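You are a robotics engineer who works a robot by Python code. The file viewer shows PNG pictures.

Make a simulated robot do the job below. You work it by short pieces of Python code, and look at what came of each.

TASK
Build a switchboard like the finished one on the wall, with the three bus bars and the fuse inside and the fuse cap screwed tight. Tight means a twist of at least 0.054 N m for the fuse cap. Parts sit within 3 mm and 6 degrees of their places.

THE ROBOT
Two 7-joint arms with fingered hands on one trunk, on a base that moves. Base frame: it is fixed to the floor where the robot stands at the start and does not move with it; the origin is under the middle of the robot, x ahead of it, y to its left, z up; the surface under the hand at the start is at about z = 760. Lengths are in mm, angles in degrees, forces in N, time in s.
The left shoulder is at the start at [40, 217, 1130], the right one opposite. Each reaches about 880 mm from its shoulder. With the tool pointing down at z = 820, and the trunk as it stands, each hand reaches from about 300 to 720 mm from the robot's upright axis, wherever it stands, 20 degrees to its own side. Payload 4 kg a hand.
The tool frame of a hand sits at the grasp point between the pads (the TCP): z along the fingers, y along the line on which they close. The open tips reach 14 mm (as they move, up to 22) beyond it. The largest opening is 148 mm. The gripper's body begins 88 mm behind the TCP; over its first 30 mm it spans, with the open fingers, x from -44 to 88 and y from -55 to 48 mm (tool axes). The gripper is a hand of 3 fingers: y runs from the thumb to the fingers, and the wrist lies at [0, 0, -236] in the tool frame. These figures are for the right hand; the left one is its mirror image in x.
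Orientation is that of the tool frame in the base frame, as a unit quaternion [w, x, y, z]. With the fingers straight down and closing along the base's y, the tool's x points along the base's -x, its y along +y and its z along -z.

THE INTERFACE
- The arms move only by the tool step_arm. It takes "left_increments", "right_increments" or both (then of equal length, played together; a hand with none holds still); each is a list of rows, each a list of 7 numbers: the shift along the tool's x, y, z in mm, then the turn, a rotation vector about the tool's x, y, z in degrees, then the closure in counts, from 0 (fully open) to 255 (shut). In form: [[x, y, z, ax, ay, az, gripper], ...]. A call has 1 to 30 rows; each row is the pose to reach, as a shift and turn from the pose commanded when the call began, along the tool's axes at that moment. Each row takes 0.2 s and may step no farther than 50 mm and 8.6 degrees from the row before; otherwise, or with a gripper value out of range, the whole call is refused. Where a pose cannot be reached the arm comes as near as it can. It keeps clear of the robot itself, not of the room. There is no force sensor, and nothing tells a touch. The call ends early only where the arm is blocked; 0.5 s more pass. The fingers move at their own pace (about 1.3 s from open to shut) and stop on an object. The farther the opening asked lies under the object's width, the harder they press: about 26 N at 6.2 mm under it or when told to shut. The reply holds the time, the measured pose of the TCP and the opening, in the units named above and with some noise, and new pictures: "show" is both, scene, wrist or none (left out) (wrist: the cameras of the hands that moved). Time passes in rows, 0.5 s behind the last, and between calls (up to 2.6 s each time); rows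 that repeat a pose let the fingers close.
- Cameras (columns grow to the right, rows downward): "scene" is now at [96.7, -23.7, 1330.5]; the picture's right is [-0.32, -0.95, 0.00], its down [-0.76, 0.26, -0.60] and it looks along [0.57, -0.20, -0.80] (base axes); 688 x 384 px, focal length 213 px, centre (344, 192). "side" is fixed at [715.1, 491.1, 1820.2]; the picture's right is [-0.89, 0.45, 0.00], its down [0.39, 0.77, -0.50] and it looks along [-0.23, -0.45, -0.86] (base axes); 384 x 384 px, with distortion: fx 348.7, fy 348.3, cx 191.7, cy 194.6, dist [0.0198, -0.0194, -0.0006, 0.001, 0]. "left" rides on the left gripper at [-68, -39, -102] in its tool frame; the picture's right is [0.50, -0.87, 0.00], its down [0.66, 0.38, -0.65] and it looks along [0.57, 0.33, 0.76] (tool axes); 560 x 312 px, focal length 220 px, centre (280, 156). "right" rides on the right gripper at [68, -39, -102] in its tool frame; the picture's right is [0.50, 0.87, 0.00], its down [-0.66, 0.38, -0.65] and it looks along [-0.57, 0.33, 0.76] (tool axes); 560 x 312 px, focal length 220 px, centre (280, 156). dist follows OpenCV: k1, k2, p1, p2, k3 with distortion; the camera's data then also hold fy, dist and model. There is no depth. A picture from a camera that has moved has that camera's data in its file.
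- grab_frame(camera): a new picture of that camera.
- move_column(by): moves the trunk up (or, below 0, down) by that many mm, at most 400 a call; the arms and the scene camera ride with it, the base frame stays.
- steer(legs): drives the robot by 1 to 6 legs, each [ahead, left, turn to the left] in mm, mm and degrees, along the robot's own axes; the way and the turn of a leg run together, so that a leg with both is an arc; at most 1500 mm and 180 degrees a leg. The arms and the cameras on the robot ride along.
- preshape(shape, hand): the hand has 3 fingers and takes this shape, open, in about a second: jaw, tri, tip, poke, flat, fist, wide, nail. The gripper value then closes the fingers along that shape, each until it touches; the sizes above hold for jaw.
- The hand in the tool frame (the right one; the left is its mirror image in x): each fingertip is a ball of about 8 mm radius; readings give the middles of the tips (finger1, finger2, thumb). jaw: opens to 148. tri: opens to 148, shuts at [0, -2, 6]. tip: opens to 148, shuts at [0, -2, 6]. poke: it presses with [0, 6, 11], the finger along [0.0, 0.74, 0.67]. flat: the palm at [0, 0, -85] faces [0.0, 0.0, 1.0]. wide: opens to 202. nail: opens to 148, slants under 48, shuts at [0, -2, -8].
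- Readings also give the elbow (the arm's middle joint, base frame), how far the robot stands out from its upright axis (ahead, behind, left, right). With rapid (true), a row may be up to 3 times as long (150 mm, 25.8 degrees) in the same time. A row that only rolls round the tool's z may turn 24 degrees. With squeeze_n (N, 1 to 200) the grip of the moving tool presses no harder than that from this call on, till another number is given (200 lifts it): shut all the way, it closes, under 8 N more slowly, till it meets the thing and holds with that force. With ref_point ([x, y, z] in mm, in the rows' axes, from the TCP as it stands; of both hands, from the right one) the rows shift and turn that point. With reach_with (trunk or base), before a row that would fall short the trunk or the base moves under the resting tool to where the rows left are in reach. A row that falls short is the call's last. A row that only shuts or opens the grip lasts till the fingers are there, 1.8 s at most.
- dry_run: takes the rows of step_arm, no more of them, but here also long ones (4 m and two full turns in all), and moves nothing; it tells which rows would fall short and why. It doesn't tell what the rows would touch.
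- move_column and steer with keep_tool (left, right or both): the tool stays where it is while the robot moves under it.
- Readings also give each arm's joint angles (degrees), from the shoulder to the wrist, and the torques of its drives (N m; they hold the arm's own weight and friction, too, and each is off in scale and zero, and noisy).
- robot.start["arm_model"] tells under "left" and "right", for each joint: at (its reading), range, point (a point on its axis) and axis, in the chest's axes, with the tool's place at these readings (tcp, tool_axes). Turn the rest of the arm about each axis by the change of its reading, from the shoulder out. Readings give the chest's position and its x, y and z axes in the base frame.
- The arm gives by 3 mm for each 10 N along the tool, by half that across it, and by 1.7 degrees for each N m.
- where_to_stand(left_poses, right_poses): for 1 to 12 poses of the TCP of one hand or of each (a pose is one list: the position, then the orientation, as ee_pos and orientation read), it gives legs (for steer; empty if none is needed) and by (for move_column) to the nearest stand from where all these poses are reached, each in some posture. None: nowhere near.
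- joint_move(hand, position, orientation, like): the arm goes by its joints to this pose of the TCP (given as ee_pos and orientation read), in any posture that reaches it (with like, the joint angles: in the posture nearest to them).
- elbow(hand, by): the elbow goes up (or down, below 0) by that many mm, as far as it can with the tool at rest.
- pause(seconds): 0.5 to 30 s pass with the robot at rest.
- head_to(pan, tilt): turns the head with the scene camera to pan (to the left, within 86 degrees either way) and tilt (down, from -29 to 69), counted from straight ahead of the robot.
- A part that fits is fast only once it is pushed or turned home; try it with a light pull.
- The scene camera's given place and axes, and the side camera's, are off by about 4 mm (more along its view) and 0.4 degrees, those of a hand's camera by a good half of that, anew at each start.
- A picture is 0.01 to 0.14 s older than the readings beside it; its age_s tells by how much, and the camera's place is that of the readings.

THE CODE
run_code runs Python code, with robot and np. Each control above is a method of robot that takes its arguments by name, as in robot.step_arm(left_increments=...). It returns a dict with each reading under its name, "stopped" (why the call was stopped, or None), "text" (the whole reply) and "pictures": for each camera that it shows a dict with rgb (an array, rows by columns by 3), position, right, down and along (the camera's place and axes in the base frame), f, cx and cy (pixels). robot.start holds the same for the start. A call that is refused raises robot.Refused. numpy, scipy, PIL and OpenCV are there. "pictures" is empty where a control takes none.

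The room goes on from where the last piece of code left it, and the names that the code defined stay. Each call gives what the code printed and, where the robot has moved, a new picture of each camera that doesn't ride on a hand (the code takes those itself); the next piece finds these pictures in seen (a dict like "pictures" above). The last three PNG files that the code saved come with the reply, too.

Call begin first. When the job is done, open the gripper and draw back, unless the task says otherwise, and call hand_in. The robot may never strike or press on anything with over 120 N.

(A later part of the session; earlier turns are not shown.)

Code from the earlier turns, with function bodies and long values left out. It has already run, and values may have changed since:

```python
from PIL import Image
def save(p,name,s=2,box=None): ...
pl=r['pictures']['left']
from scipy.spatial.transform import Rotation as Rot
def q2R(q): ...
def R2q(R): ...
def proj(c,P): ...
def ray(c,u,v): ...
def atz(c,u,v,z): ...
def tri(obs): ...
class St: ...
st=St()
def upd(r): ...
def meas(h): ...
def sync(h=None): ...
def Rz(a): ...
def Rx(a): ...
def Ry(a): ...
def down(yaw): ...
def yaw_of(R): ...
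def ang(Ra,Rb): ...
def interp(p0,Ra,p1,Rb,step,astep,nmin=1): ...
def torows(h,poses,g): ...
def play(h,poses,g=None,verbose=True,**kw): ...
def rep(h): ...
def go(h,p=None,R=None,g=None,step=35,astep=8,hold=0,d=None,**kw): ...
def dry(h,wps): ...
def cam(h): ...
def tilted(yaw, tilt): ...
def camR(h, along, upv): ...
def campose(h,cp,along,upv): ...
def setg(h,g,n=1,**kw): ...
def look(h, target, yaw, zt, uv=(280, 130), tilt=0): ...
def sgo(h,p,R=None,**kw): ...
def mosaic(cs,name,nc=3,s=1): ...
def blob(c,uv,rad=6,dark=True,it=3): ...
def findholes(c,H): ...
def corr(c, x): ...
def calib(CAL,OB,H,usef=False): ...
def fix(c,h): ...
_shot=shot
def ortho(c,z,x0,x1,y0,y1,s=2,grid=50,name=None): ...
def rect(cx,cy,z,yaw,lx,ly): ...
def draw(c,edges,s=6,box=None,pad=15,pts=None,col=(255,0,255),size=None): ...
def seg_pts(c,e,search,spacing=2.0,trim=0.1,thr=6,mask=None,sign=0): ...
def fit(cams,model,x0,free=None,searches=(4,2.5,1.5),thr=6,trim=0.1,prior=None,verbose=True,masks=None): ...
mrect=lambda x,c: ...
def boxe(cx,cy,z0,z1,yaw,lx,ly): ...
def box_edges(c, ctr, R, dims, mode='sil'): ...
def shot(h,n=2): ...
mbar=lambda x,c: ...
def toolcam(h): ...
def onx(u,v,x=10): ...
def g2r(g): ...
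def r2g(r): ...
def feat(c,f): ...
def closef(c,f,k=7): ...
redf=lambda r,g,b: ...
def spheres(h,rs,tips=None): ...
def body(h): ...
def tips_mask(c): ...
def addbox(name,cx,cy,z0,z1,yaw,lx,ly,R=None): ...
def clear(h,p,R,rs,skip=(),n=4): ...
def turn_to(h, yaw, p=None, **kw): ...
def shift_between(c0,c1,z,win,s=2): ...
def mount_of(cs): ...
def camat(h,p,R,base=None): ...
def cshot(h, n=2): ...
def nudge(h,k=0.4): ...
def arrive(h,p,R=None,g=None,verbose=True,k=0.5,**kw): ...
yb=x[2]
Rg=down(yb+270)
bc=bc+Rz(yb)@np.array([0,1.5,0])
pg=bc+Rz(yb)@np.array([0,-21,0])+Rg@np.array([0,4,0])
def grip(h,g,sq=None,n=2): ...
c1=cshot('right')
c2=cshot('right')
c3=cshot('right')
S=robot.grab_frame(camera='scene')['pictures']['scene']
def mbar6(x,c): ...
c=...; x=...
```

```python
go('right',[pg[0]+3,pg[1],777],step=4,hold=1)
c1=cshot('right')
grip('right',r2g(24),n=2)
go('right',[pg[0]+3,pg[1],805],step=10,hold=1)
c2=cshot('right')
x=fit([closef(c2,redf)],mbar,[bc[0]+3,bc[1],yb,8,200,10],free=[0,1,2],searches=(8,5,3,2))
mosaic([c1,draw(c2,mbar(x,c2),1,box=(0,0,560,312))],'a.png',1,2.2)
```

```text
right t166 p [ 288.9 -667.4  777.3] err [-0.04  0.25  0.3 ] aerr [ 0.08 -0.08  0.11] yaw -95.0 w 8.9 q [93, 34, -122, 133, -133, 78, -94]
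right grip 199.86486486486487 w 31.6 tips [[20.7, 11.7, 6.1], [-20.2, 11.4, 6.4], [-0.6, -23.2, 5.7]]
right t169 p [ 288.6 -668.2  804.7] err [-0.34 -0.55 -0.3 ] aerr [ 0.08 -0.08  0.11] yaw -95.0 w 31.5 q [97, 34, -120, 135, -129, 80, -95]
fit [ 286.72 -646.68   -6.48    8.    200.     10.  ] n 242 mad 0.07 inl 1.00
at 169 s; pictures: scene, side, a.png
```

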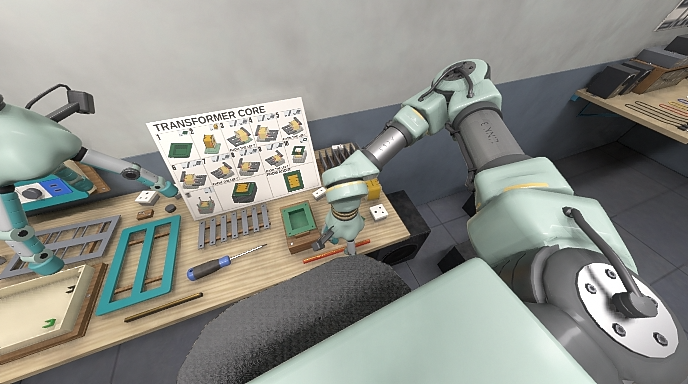

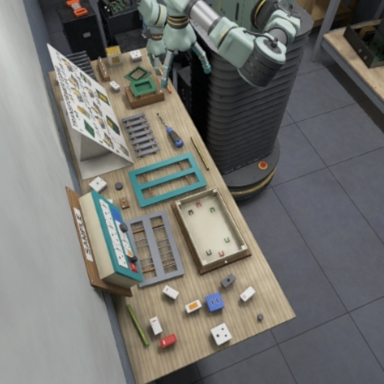

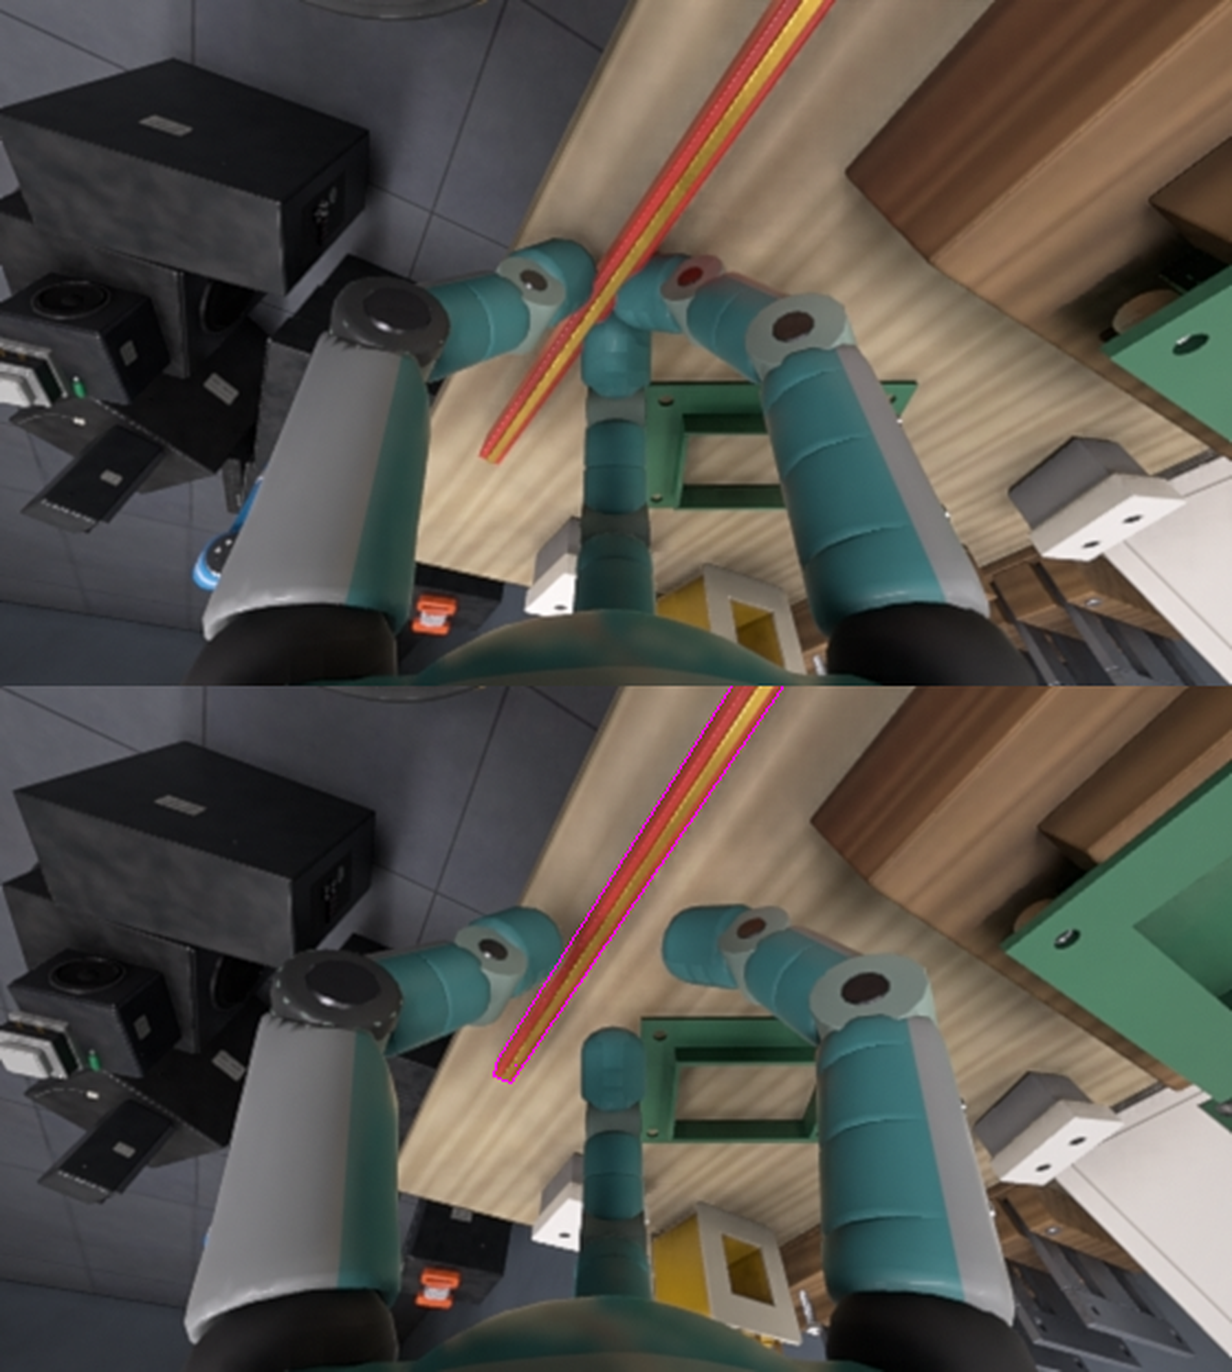

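```python
yb=x[2];bc=np.array([x[0],x[1],765.]);Rg=down(yb+270)
pg=bc+Rz(yb)@np.array([0,-20,0])+Rg@np.array([0,4,0]);pg[2]=774.6;print(clear('right',pg,Rg,24))
go('right',[pg[0],pg[1],790],Rg,hold=1,verbose=False)
go('right',pg,step=6,hold=1)
grip('right',255,4,n=4)
c1=cshot('right')
go('right',d=[0,0,12],step=5,hold=1)
print(st.last['right_fingertips'])
c2=cshot('right')
upd(robot.pause(seconds=3));print(st.last['right_fingertips'],st.last['right_grip_width'])
c3=cshot('right')
mosaic([Image.fromarray(c['rgb']).crop((180,0,400,230)) for c in(c1,c2,c3)],'a.png',3,2.5)
```

```text
[(4.8, 'jig'), (16.3, 'lid'), (19.7, 'jigtop')]
right t170 p [ 288.8 -666.2  775.3] err [0.36 0.81 0.7 ] aerr [ 0.08 -0.09  0.31] yaw -96.2 w 31.6 q [92, 34, -122, 133, -133, 78, -93]
right grip 255 w 8.6 tips [[8.3, 5.9, 7.8], [-10.3, 5.7, 6.6], [-0.7, -14.7, 5.8]]
right t173 p [ 288.3 -668.1  786.1] err [-0.14 -1.09 -0.5 ] aerr [0.09 0.08 0.15] yaw -96.3 w 7.4 q [94, 34, -122, 134, -132, 79, -93]
[[8.3, 5.8, 6.9], [-7.4, 5.7, 5.2], [0.4, -14.0, 6.7]]
[[8.3, 5.8, 6.9], [-8.0, 5.3, 6.2], [0.4, -14.0, 6.7]] 6.8
at 176 s; pictures: scene, side, a.png
```

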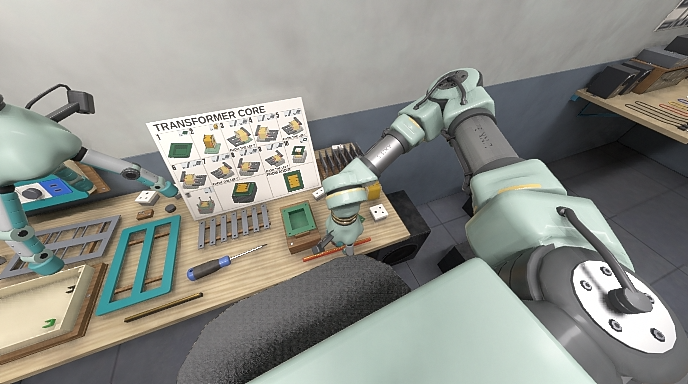

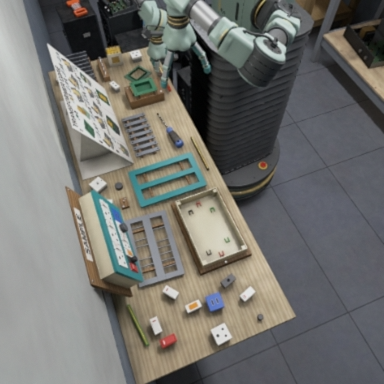

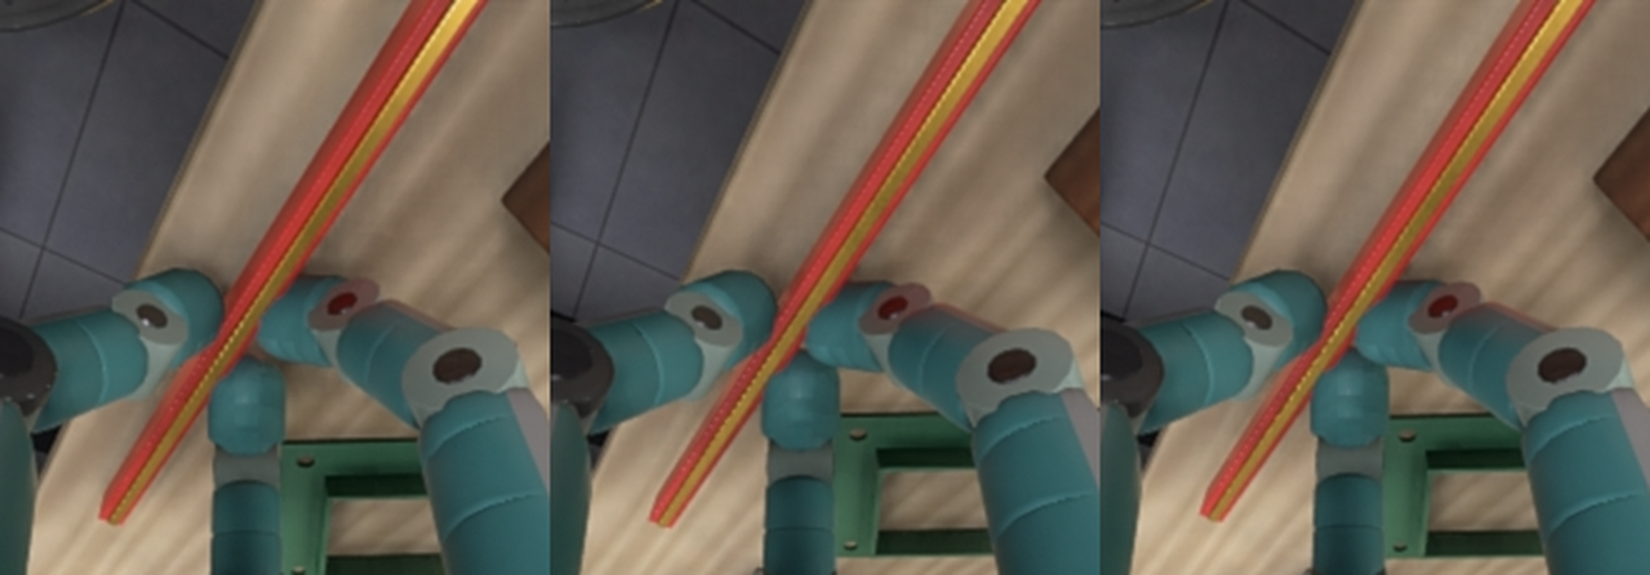

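```python
def crop(c,box,s=1): 
    im=Image.fromarray(c['rgb']).crop(box);return im.resize((int(im.width*s),int(im.height*s)),Image.BICUBIC)
go('right',pg+[0,0,1],step=4,hold=1,verbose=False)
grip('right',r2g(22),200)
ims=[]
go('right',pg+[0,0,0.3],hold=1,verbose=False)
for r_ in (17,15,13):
    grip('right',r2g(r_),n=3)
    go('right',d=[0,0,4],step=2,hold=1,verbose=False)
    print(r_,st.last['right_fingertips'],st.last['right_grip_width'])
    ims.append(crop(cshot('right'),(180,0,400,230)))
    go('right',d=[0,0,-4],step=2,hold=1,verbose=False)
mosaic(ims,'a.png',3,2.5)
```

```text
right grip 206.75675675675674 w 30.3 tips [[19.3, 10.6, 6.2], [-18.9, 11.1, 6.0], [-0.6, -23.0, 5.1]]
right grip 223.98648648648648 w 16.2 tips [[11.8, 7.7, 5.0], [-12.7, 7.0, 5.2], [0.2, -15.6, 6.4]]
17 [[11.5, 6.7, 5.5], [-13.5, 8.5, 5.5], [-0.1, -16.4, 5.9]] 15.5
right grip 230.8783783783784 w 13.9 tips [[6.4, 7.3, 3.8], [-8.0, 7.3, 4.1], [-0.8, -14.7, 4.6]]
15 [[7.9, 5.5, 4.2], [-9.5, 7.3, 4.8], [-0.8, -14.7, 4.6]] 14.2
right grip 237.77027027027026 w 12.3 tips [[6.0, 4.8, 3.5], [-7.5, 5.9, 2.9], [-0.1, -14.0, 4.6]]
13 [[5.8, 6.6, 3.4], [-7.5, 5.9, 2.9], [0.1, -13.9, 6.0]] 11.6
at 191 s; pictures: scene, side, a.png
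```

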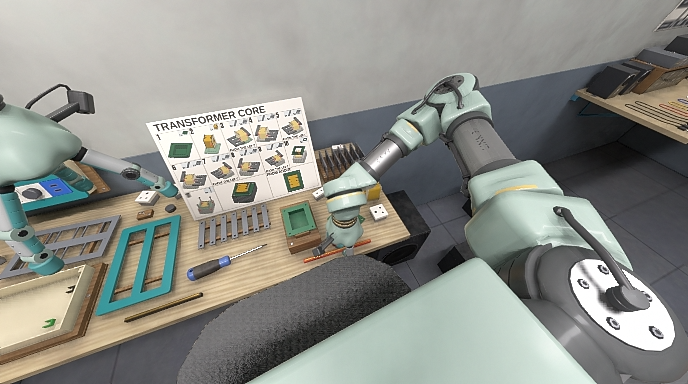

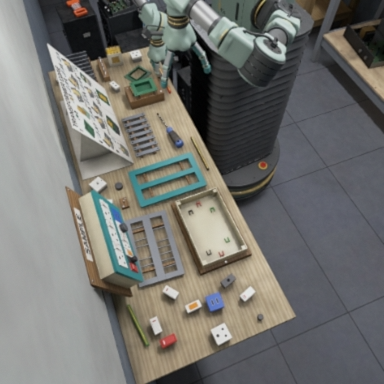

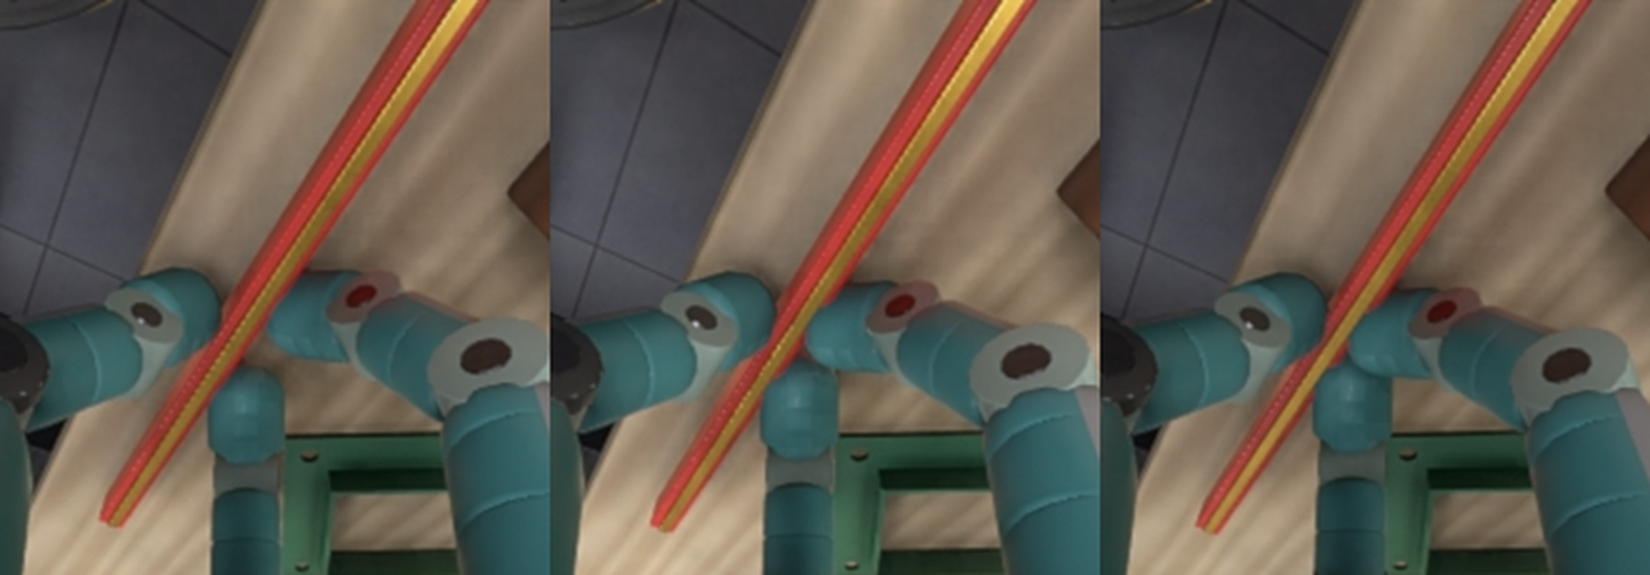

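```python
grip('right',r2g(22),200)
go('right',pg+[0,0,0.0],hold=1,verbose=False)
c0=cshot('right')
x=fit([closef(c0,redf)],mbar,[bc[0],bc[1],yb,8,200,10],free=[0,1,2],searches=(5,3,2))
grip('right',224,n=3)
c1=cshot('right')
go('right',d=[0,0,15],step=5,hold=1,verbose=False)
print(st.last['right_fingertips'],st.last['right_grip_width'])
c2=cshot('right')
for k in range(2):
    go('right',d=[0,0,10],step=10,hold=0,verbose=False);go('right',d=[0,0,-10],step=10,hold=0,verbose=False)
upd(robot.pause(seconds=3));print(st.last['right_fingertips'],st.last['right_grip_width'])
c3=cshot('right')
mosaic([crop(c,(180,0,400,230)) for c in(c1,c2,c3)],'a.png',3,2.5)
```

```text
right grip 206.75675675675674 w 26.7 tips [[9.6, 5.7, 2.6], [-8.9, 6.6, 0.8], [-0.3, -17.3, 3.1]]
fit [ 285.89 -649.44   -7.25    8.    200.     10.  ] n 346 mad 0.07 inl 0.99
right grip 224 w 18.1 tips [[6.5, 6.0, 1.9], [-6.8, 6.1, 2.2], [0.5, -14.3, 4.0]]
[[7.4, 6.2, 3.7], [-8.4, 5.8, 2.9], [0.3, -14.9, 4.5]] 16.1
[[15.3, 9.4, 6.8], [-14.6, 8.0, 5.6], [-0.1, -17.2, 5.4]] 18.7
at 202 s; pictures: scene, side, a.png
```

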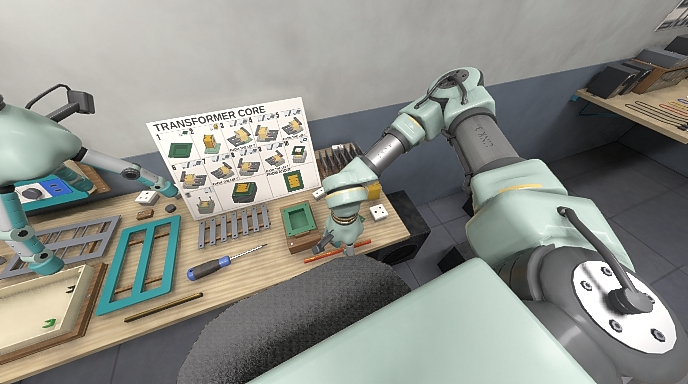

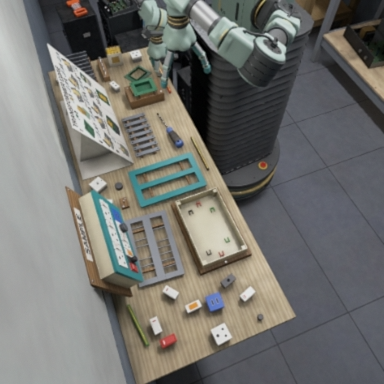

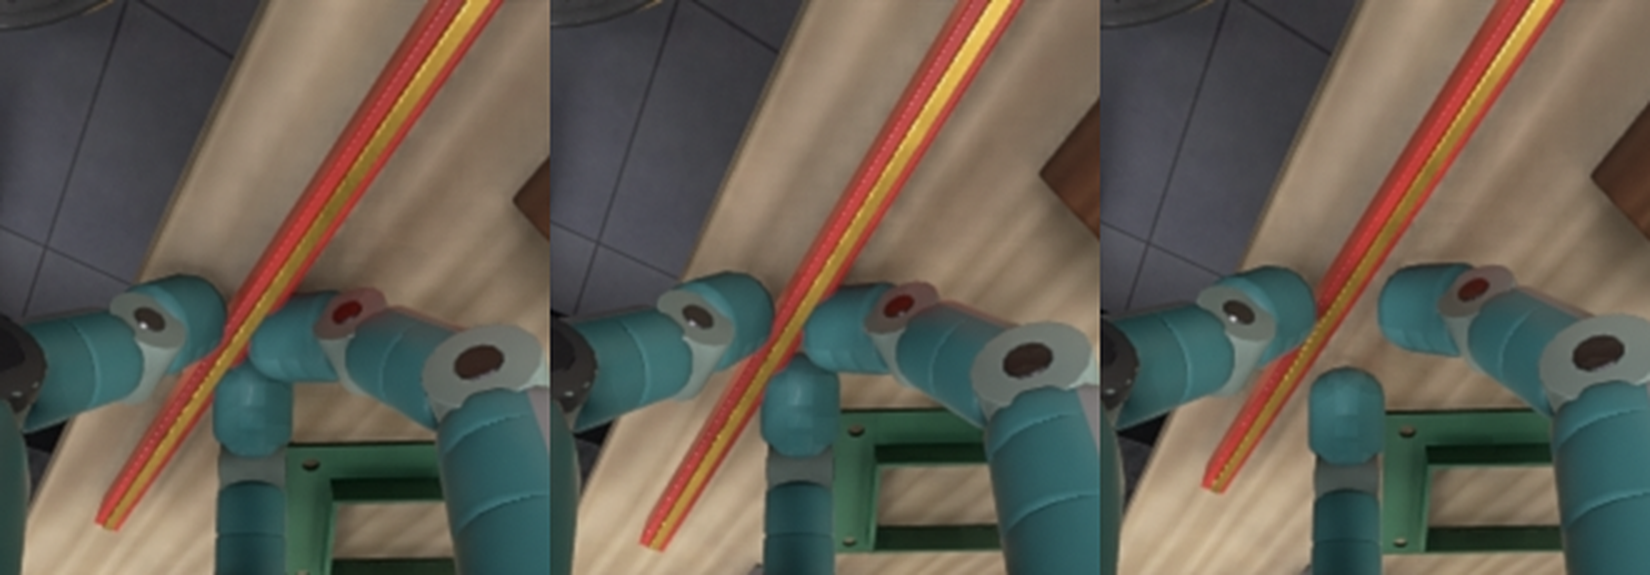

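```python
go('right',[290,-680,870],hold=1,verbose=False)
upd(robot.preshape(shape='nail',hand='right'));st.grip['right']=0
grip('right',r2g(24),5,n=2)
c=shot('right');ctip=c
arrive('right',[290,-682,800])
c2=cshot('right')
x=fit([closef(c2,redf)],mbar,[286,-649,-7,8,200,10],free=[0,1,2],searches=(10,6,3,2))
draw(c2,mbar(x,c2),2.8,box=(0,0,560,312)).save('a.png')
print('nail joints',onx(1082/1.4-560,600/1.4-312),onx(975/1.4-560,626/1.4-312))
```

```text
right grip 199.86486486486487 w 32.2 tips [[21.6, 11.5, -8.7], [-21.3, 10.6, -7.2], [0.1, -25.0, -6.6]]
right t208 p [ 289.2 -683.   799.5] err [-0.8 -1.  -0.5] aerr [0.09 0.08 0.15] yaw -96.3 w 32.1 q [96, 37, -121, 135, -130, 79, -96]
fit [ 285.68 -649.46   -7.03    8.    200.     10.  ] n 243 mad 0.08 inl 1.00
nail joints [ 10.   -40.05 -17.21] [ 10.   -59.11 -44.9 ]
at 208 s; pictures: scene, side, a.png
```

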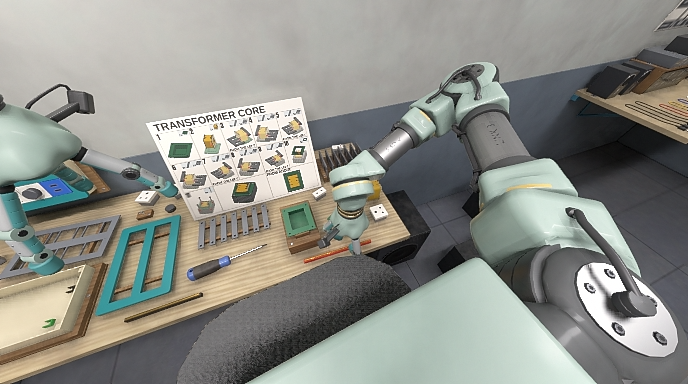

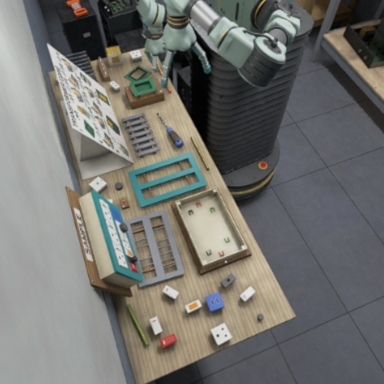

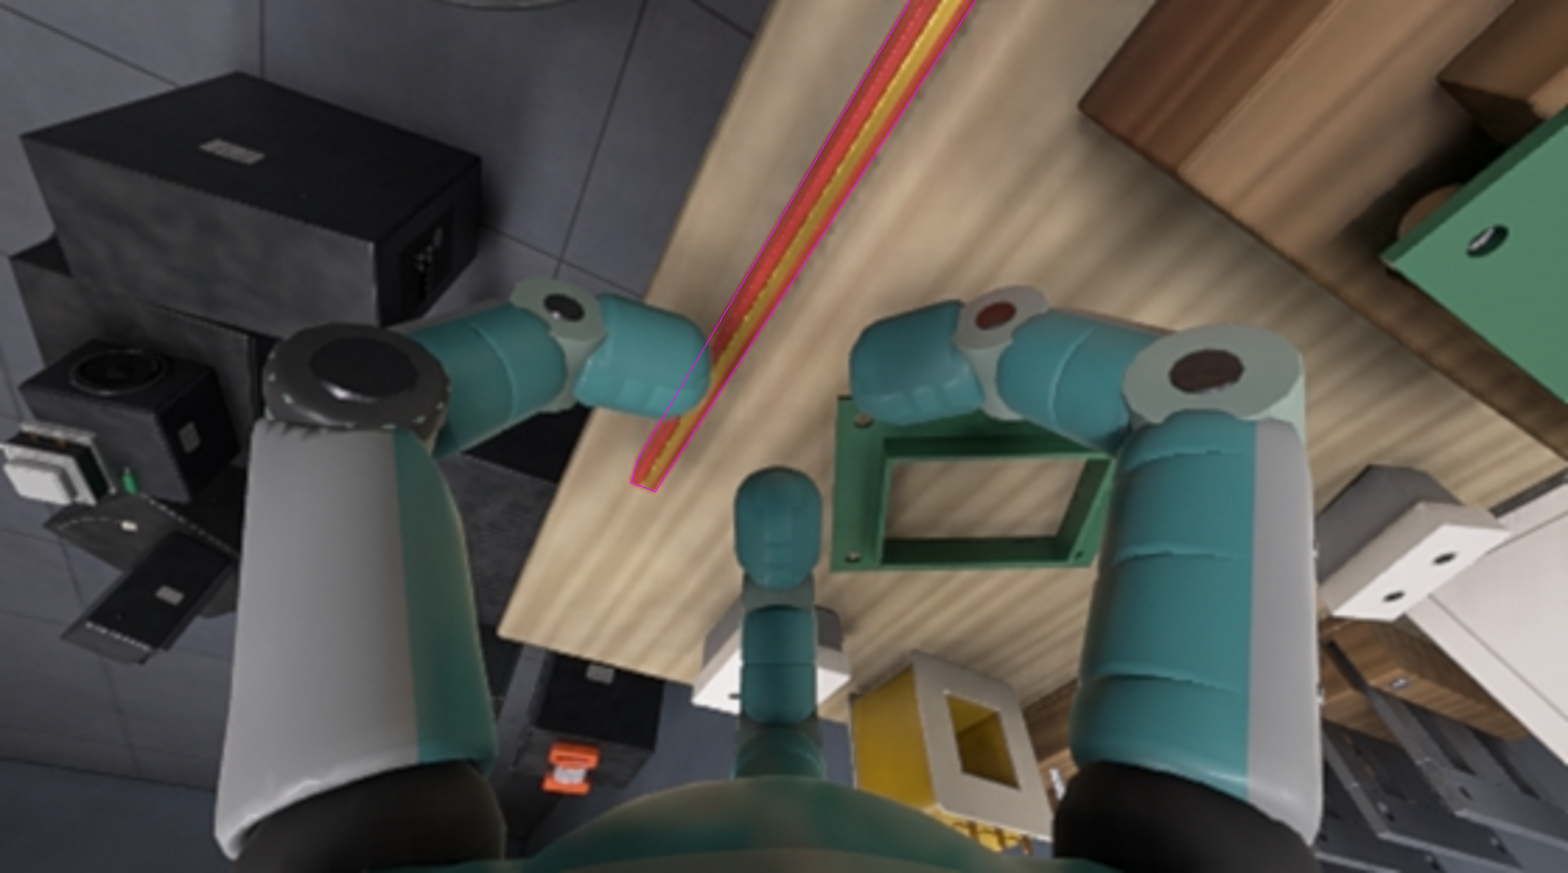

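```python
AM=robot.start['arm_model']
def fk(h,q=None,rd=None):
    rd=rd or st.last;m=AM[h];q=np.array(rd[h+'_joint angles'] if q is None else q,float)
    R=np.eye(3);t=np.zeros(3);ax=[];pt=[]
    for i in range(7):
        a=np.array(m['axis'][i],float);a/=np.linalg.norm(a);p=np.array(m['point'][i],float)
        ax.append(R@a);pt.append(R@p+t)
        Ri=Rot.from_rotvec(a*np.radians(q[i]-m['at'][i])).as_matrix()
        t=t+R@(p-Ri@p);R=R@Ri
    C=np.array(rd['chest axes'],float).T;cp=np.array(rd['chest position'],float)
    tcp=C@(R@np.array(m['tcp'])+t)+cp;ax=np.array(ax)@C.T;pt=np.array(pt)@C.T+cp
    return tcp,C@R@np.array(m['tool_axes']).T,ax,pt
def tq(h): return np.array(st.last[h+'_joint torques'],float)
def force(h,t0):
    tcp,_,ax,pt=fk(h);J=np.cross(ax,tcp-pt)/1000
    w=1/np.array([.2,.35,.12,.2,.05,.05,.03])
    return -np.linalg.lstsq(J*w[:,None],(tq(h)-t0)*w,rcond=None)[0]
def press(h,zmin,fmax=4,dz=1.0,verbose=True,t0=None,pre=0):
    # go down in small steps till the upward force passes fmax
    p=st.cmd[h][0].copy()
    if t0 is None:
        p[2]-=dz;go(h,p,hold=0,verbose=False);t0=tq(h)
    log=[]
    while p[2]>zmin+1e-6:
        p[2]=max(zmin,p[2]-dz);go(h,p,verbose=False);F=force(h,t0)
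        log.append((p[2],meas(h)[0][2],fk(h)[0][2],*F))
        if F[2]>fmax or st.stopped: break
    if verbose: print('cmd z, read z, fk z, F\n',np.array(log).round(1))
    press.t0=t0
    return np.array(log)
print(fk('right')[0],meas('right')[0],fk('left')[0],meas('left')[0])
yb=x[2];bc=np.array([x[0],x[1],765.]);Rg=down(yb+270)
pg=bc+Rz(yb)@np.array([0,-35,0])+Rg@np.array([0,4,0]);print(pg)
go('right',[pg[0],pg[1],790],Rg,g=r2g(22),hold=1,verbose=False)
go('right',[pg[0],pg[1],767],step=8,hold=1)
press('right',757,2.5)
save(cshot('right'),'a.png',2.5)
```

```text
[ 288.  -682.9  801.6] [ 289.2 -683.   799.5] [ 351.23 -311.86 1093.86] [ 355.8 -311.1 1092.5]
[ 285.37 -684.69  765.  ]
right t210 p [ 286.3 -684.7  767.2] err [ 0.93 -0.01  0.2 ] aerr [0.   0.   0.06] yaw -97.0 w 27.7 q [92, 37, -123, 134, -135, 78, -94]
cmd z, read z, fk z, F
 [[765.  764.1 766.4  -0.2  -0.1   0.9]
 [764.  765.2 766.1   0.5  -0.2  -1.9]
 [763.  764.  765.2  -0.1  -0.    0.1]
 [762.  761.8 764.1  -0.1   0.1  -0.2]
 [761.  761.  763.2   0.1  -0.1   0. ]
 [760.  759.6 761.9  -0.1  -0.   -0.2]
 [759.  759.5 761.9   0.4   0.3  -1.3]
 [758.  759.1 761.4  -0.    0.3   1.8]
 [757.  760.1 761.6   0.2   0.2   4.5]]
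at 215 s; pictures: scene, side, a.png
```

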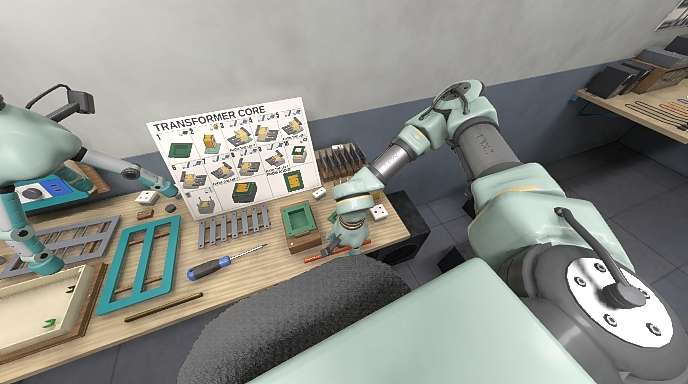

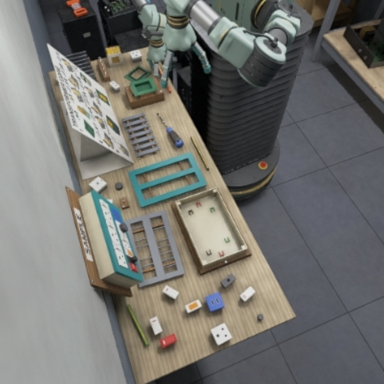

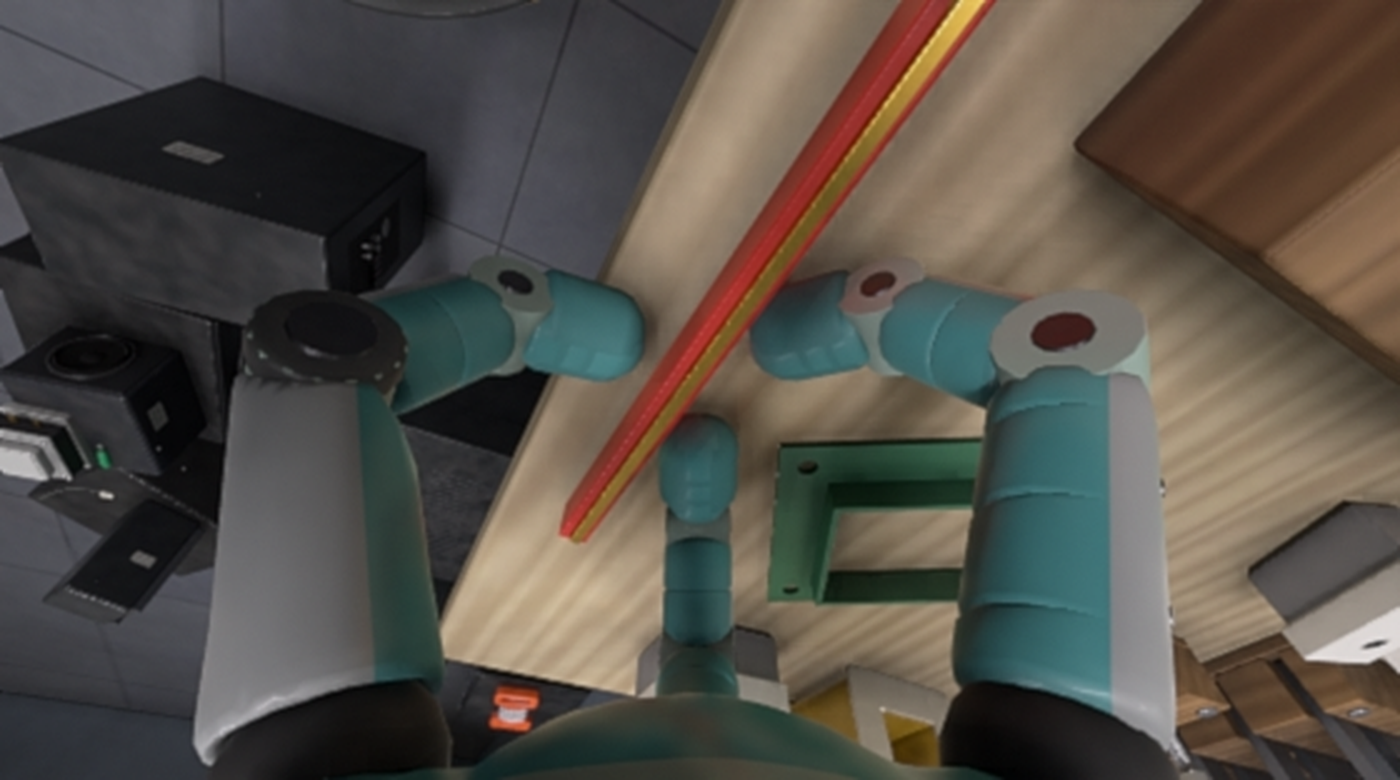

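```python
go('right',[pg[0],pg[1],759],verbose=False)
grip('right',255,5,n=3)
c1=cshot('right')
go('right',d=[0,0,16],step=8,hold=1,verbose=False)
print(st.last['right_fingertips'],st.last['right_grip_width'])
c2=cshot('right')
upd(robot.pause(seconds=4));print(st.last['right_fingertips'],st.last['right_grip_width'])
c3=cshot('right')
mosaic([crop(c,(180,0,420,240)) for c in(c1,c2,c3)],'a.png',3,2.3)
S=robot.grab_frame(camera='scene')['pictures']['scene'];save(S,'b.png',10,(295,205,385,275))
```

```text
right grip 255 w 11.6 tips [[12.3, 6.6, -7.5], [-8.5, 5.3, -8.2], [0.1, -15.5, -8.2]]
[[8.7, 5.5, -10.1], [-5.8, 5.4, -9.0], [-1.2, -14.7, -9.1]] 9.6
[[8.7, 5.5, -10.1], [-6.8, 3.9, -8.6], [0.0, -14.9, -8.3]] 9.6
at 221 s; pictures: scene, side, a.png, b.png
```

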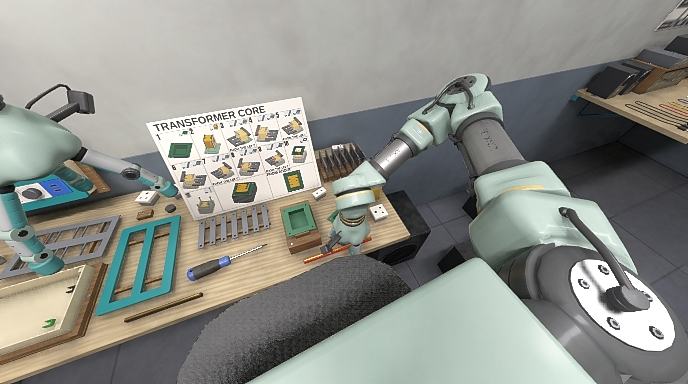

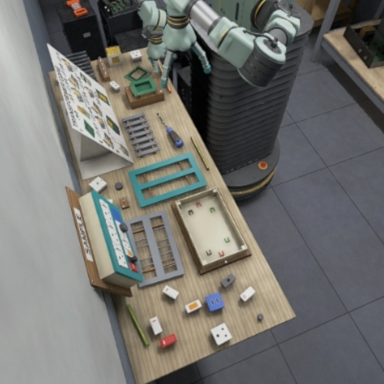

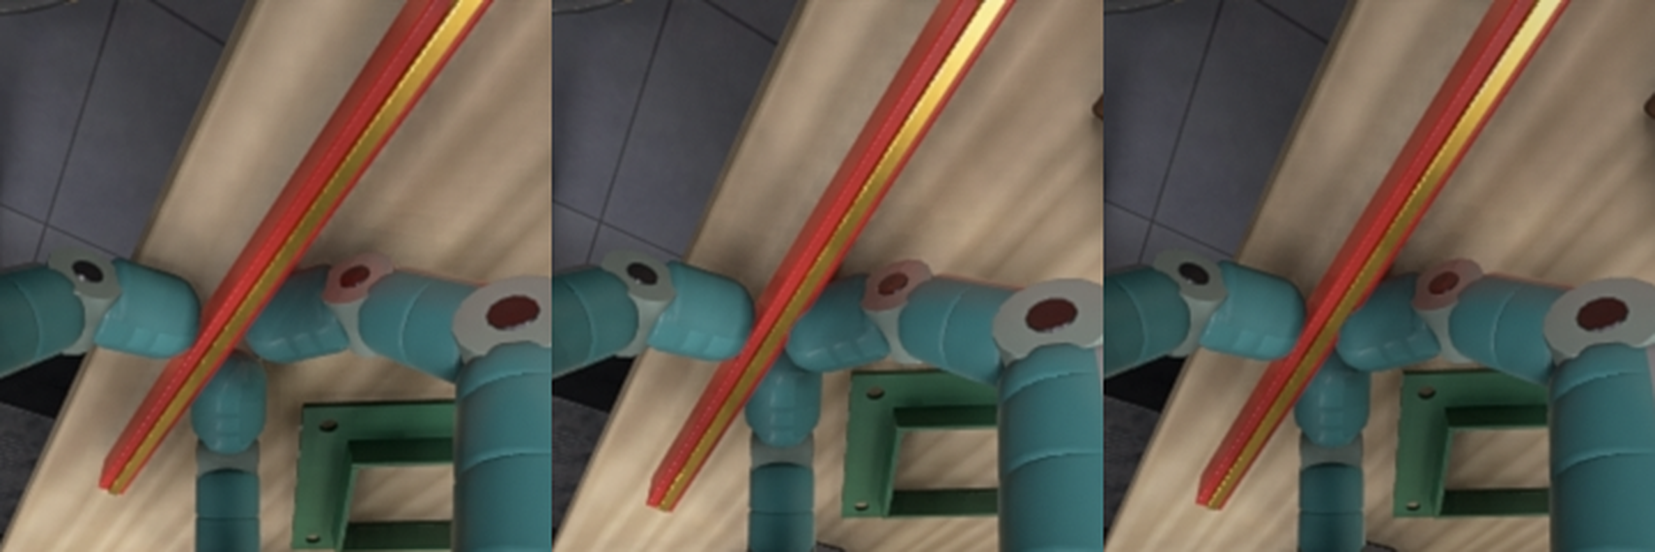

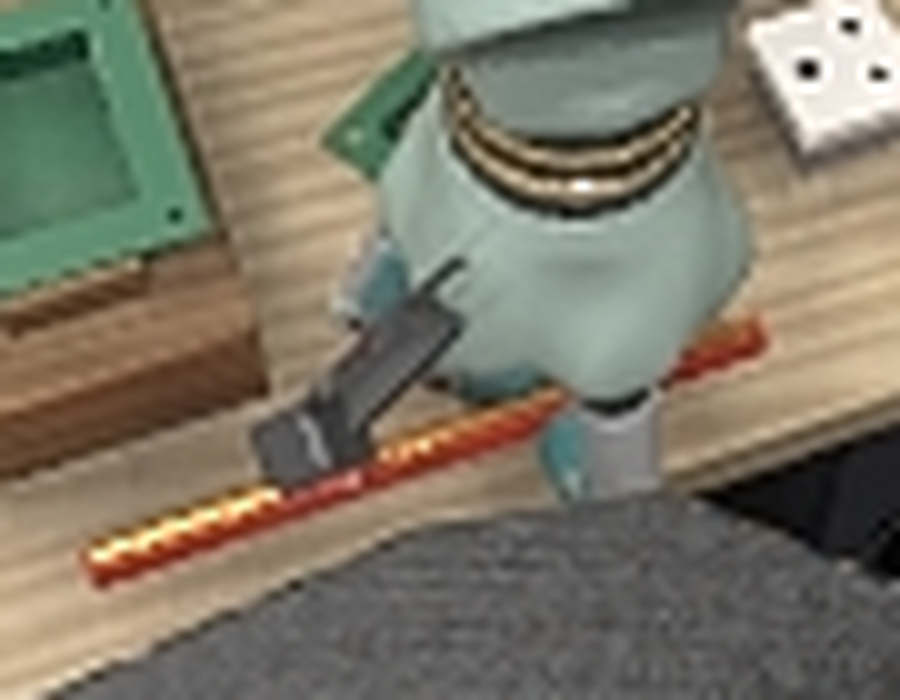

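```python
go('right',d=[5,0,100],step=12,verbose=False)
go('right',[370,-680,880],step=15,hold=1)
c1=cshot('right')
r=upd(robot.steer(legs=[[48,520,0.2]]));sync()
print(st.last['robot x, y, heading'],st.last['right_ee_pos'],st.last['left_ee_pos'],st.last['right_fingertips'])
c2=cshot('right')
upd(robot.head_to(pan=10,tilt=52))
mosaic([c1,c2],'a.png',2,1.4)
```

```text
right t225 p [ 370.5 -680.7  880.1] err [ 0.5 -0.7  0.1] aerr [0.   0.   0.06] yaw -97.0 w 9.6 q [108, 37, -116, 121, -109, 82, -116]
[3.3, -4.9, 0.2] [418.2, -161.8, 881.0] [402.6, 209.4, 1091.9] [[8.7, 5.5, -10.1], [-6.8, 3.9, -8.6], [0.0, -14.9, -8.3]]
at 230 s; pictures: scene, side, a.png
```

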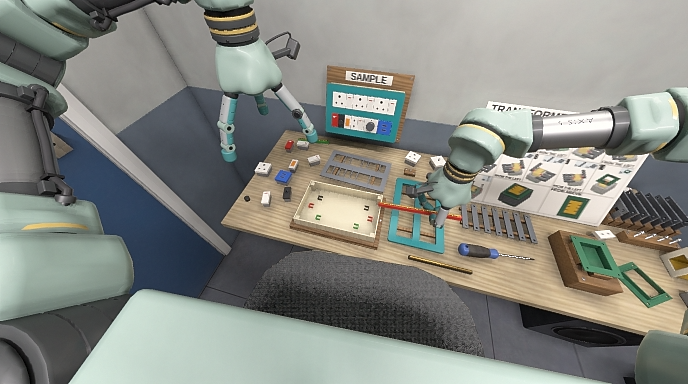

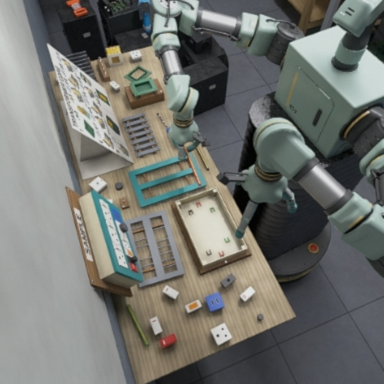

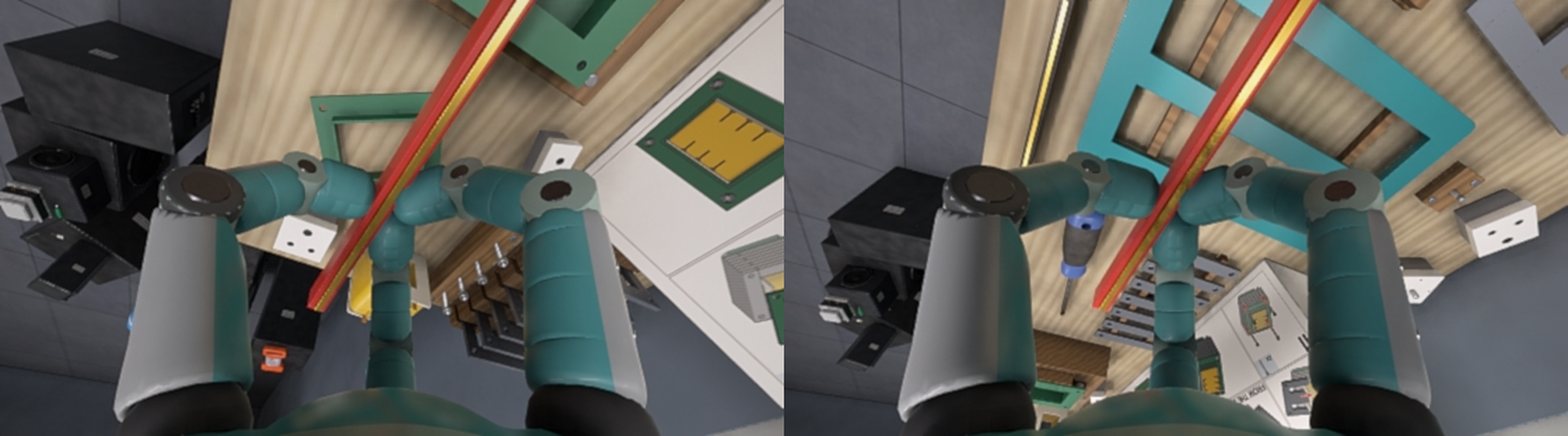

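```python
print('left wall',atz(pl,512/2.5,268/2.5,0),atz(pl,615/2.5,395/2.5,0))
upd(robot.preshape(shape='tip',hand='left'));st.grip['left']=0
T=np.array([567,378,789.])
plan=[(0,930,(280,60),0),(-40,880,(300,100),0),(-80,890,(330,70),0),(30,900,(240,70),0),(60,880,(240,110),0),(90,880,(320,80),0),(120,900,(280,120),0),(150,880,(280,60),0),(180,880,(250,100),0),(210,880,(280,80),0),(150,890,(280,140),20),(60,890,(300,130),20)]
wps=[look('left',T,y,z,uv,t) for y,z,uv,t in plan]
for p,R in wps: print(p)
CALL=[]
go('left',[520,330,1000])
for p,R in wps:
    if ang(st.cmd['left'][1],R)>100: turn_to('left',yaw_of(R)%360 if yaw_of(R)<-120 else yaw_of(R),p,verbose=False)
    if sgo('left',p,R,hold=4) is None: continue
    if st.stopped: break
    CALL.append(_shot('left',2))
    print(st.last['left_elbow'])
mosaic(CALL,'a.png')
```

```text
left wall [137.02 882.54   0.  ] [-319.96  906.74    0.  ]
[564.61 378.91 930.  ]
[590.7  367.05 880.  ]
[611.39 368.5  890.  ]
[564.3  339.55 900.  ]
[611.9  358.33 880.  ]
[536.07 394.73 880.  ]
[567.42 430.75 900.  ]
[576.39 362.48 880.  ]
[565.45 412.1  880.  ]
[567.98 378.38 880.  ]
[553.08 402.93 890.  ]
[572.18 404.44 890.  ]
left t234 p [ 517.8  328.2 1001.5] err [-2.2 -1.8  1.5] aerr [0. 0. 0.] yaw 0.3 w 147.8 q [107, 51, -97, 91, -119, 119, -90]
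left t235 p [562.3 378.  931.2] err [-2.31 -0.91  1.2 ] aerr [-0.23  0.11 -0.11] yaw -0.1 w 147.8 q [99, 50, -98, 77, -119, 109, -99]
[293.2, 474.3, 1166.7]
left t237 p [589.3 365.7 881.3] err [-1.4  -1.35  1.3 ] aerr [-0.07  0.15  0.12] yaw -39.9 w 147.8 q [95, 45, -102, 70, -115, 100, -137]
[323.2, 452.8, 1150.0]
NOT REACHABLE left hand would fall short: row 1 (row 1: joint 7 at its end (1 is at the shoulder); short by 4.0 mm and 7.0 degrees; another posture of the arm reaches the last pose; with reach_with the robot looks for a place from which the rows are in reach)
left fingertips at the last pose, as now bent (base frame): [[662.0, 305.0, 885.0], [637.0, 445.0, 885.0], [529.0, 354.0, 885.0]]
left t240 p [563.7 338.  902. ] err [-0.6  -1.55  2.  ] aerr [0.   0.   0.02] yaw 30.0 w 147.8 q [92, 48, -92, 81, -124, 108, -62]
[306.3, 464.7, 1141.2]
left t241 p [610.7 357.  880.5] err [-1.2  -1.33  0.5 ] aerr [0.1  0.06 0.  ] yaw 60.0 w 147.8 q [89, 41, -90, 63, -125, 108, -43]
[334.3, 433.4, 1125.8]
left t243 p [533.8 394.  883. ] err [-2.27 -0.73  3.  ] aerr [ 0.08 -0.08  0.16] yaw 90.2 w 147.8 q [86, 56, -85, 85, -129, 111, -7]
[271.7, 498.5, 1116.0]
left t245 p [565.  429.4 901.8] err [-2.42 -1.35  1.8 ] aerr [-0.3   0.17 -0.1 ] yaw 119.9 w 147.8 q [87, 52, -83, 70, -131, 114, 10]
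[287.4, 484.1, 1126.6]
left t246 p [575.9 361.4 881.9] err [-0.49 -1.08  1.9 ] aerr [ 0.14  0.08 -0.27] yaw 149.7 w 147.8 q [82, 47, -78, 75, -136, 116, 48]
[310.8, 460.1, 1100.6]
left t248 p [564.7 411.  880.4] err [-0.75 -1.1   0.4 ] aerr [-0.11  0.23  0.  ] yaw -180.0 w 147.8 q [78, 51, -71, 73, -141, 120, 70]
[289.2, 478.8, 1088.5]
left t250 p [567.2 377.2 880. ] err [-0.78 -1.18  0.  ] aerr [-0.22 -0.06 -0.09] yaw -150.1 w 147.8 q [76, 48, -68, 76, -144, 122, 103]
[300.5, 468.5, 1084.0]
left t252 p [551.9 400.8 891. ] err [-1.18 -2.13  1.  ] aerr [-0.09  0.23  0.5 ] yaw 149.0 w 147.8 q [92, 42, -97, 71, -143, 127, 43]
[329.2, 438.3, 1140.3]
left t256 p [569.4 402.8 891.6] err [-2.78 -1.64  1.6 ] aerr [0.15 0.18 0.09] yaw 58.6 w 147.8 q [93, 58, -98, 96, -136, 92, -16]
[260.7, 505.9, 1144.9]
at 256 s; pictures: scene, side, a.png
```

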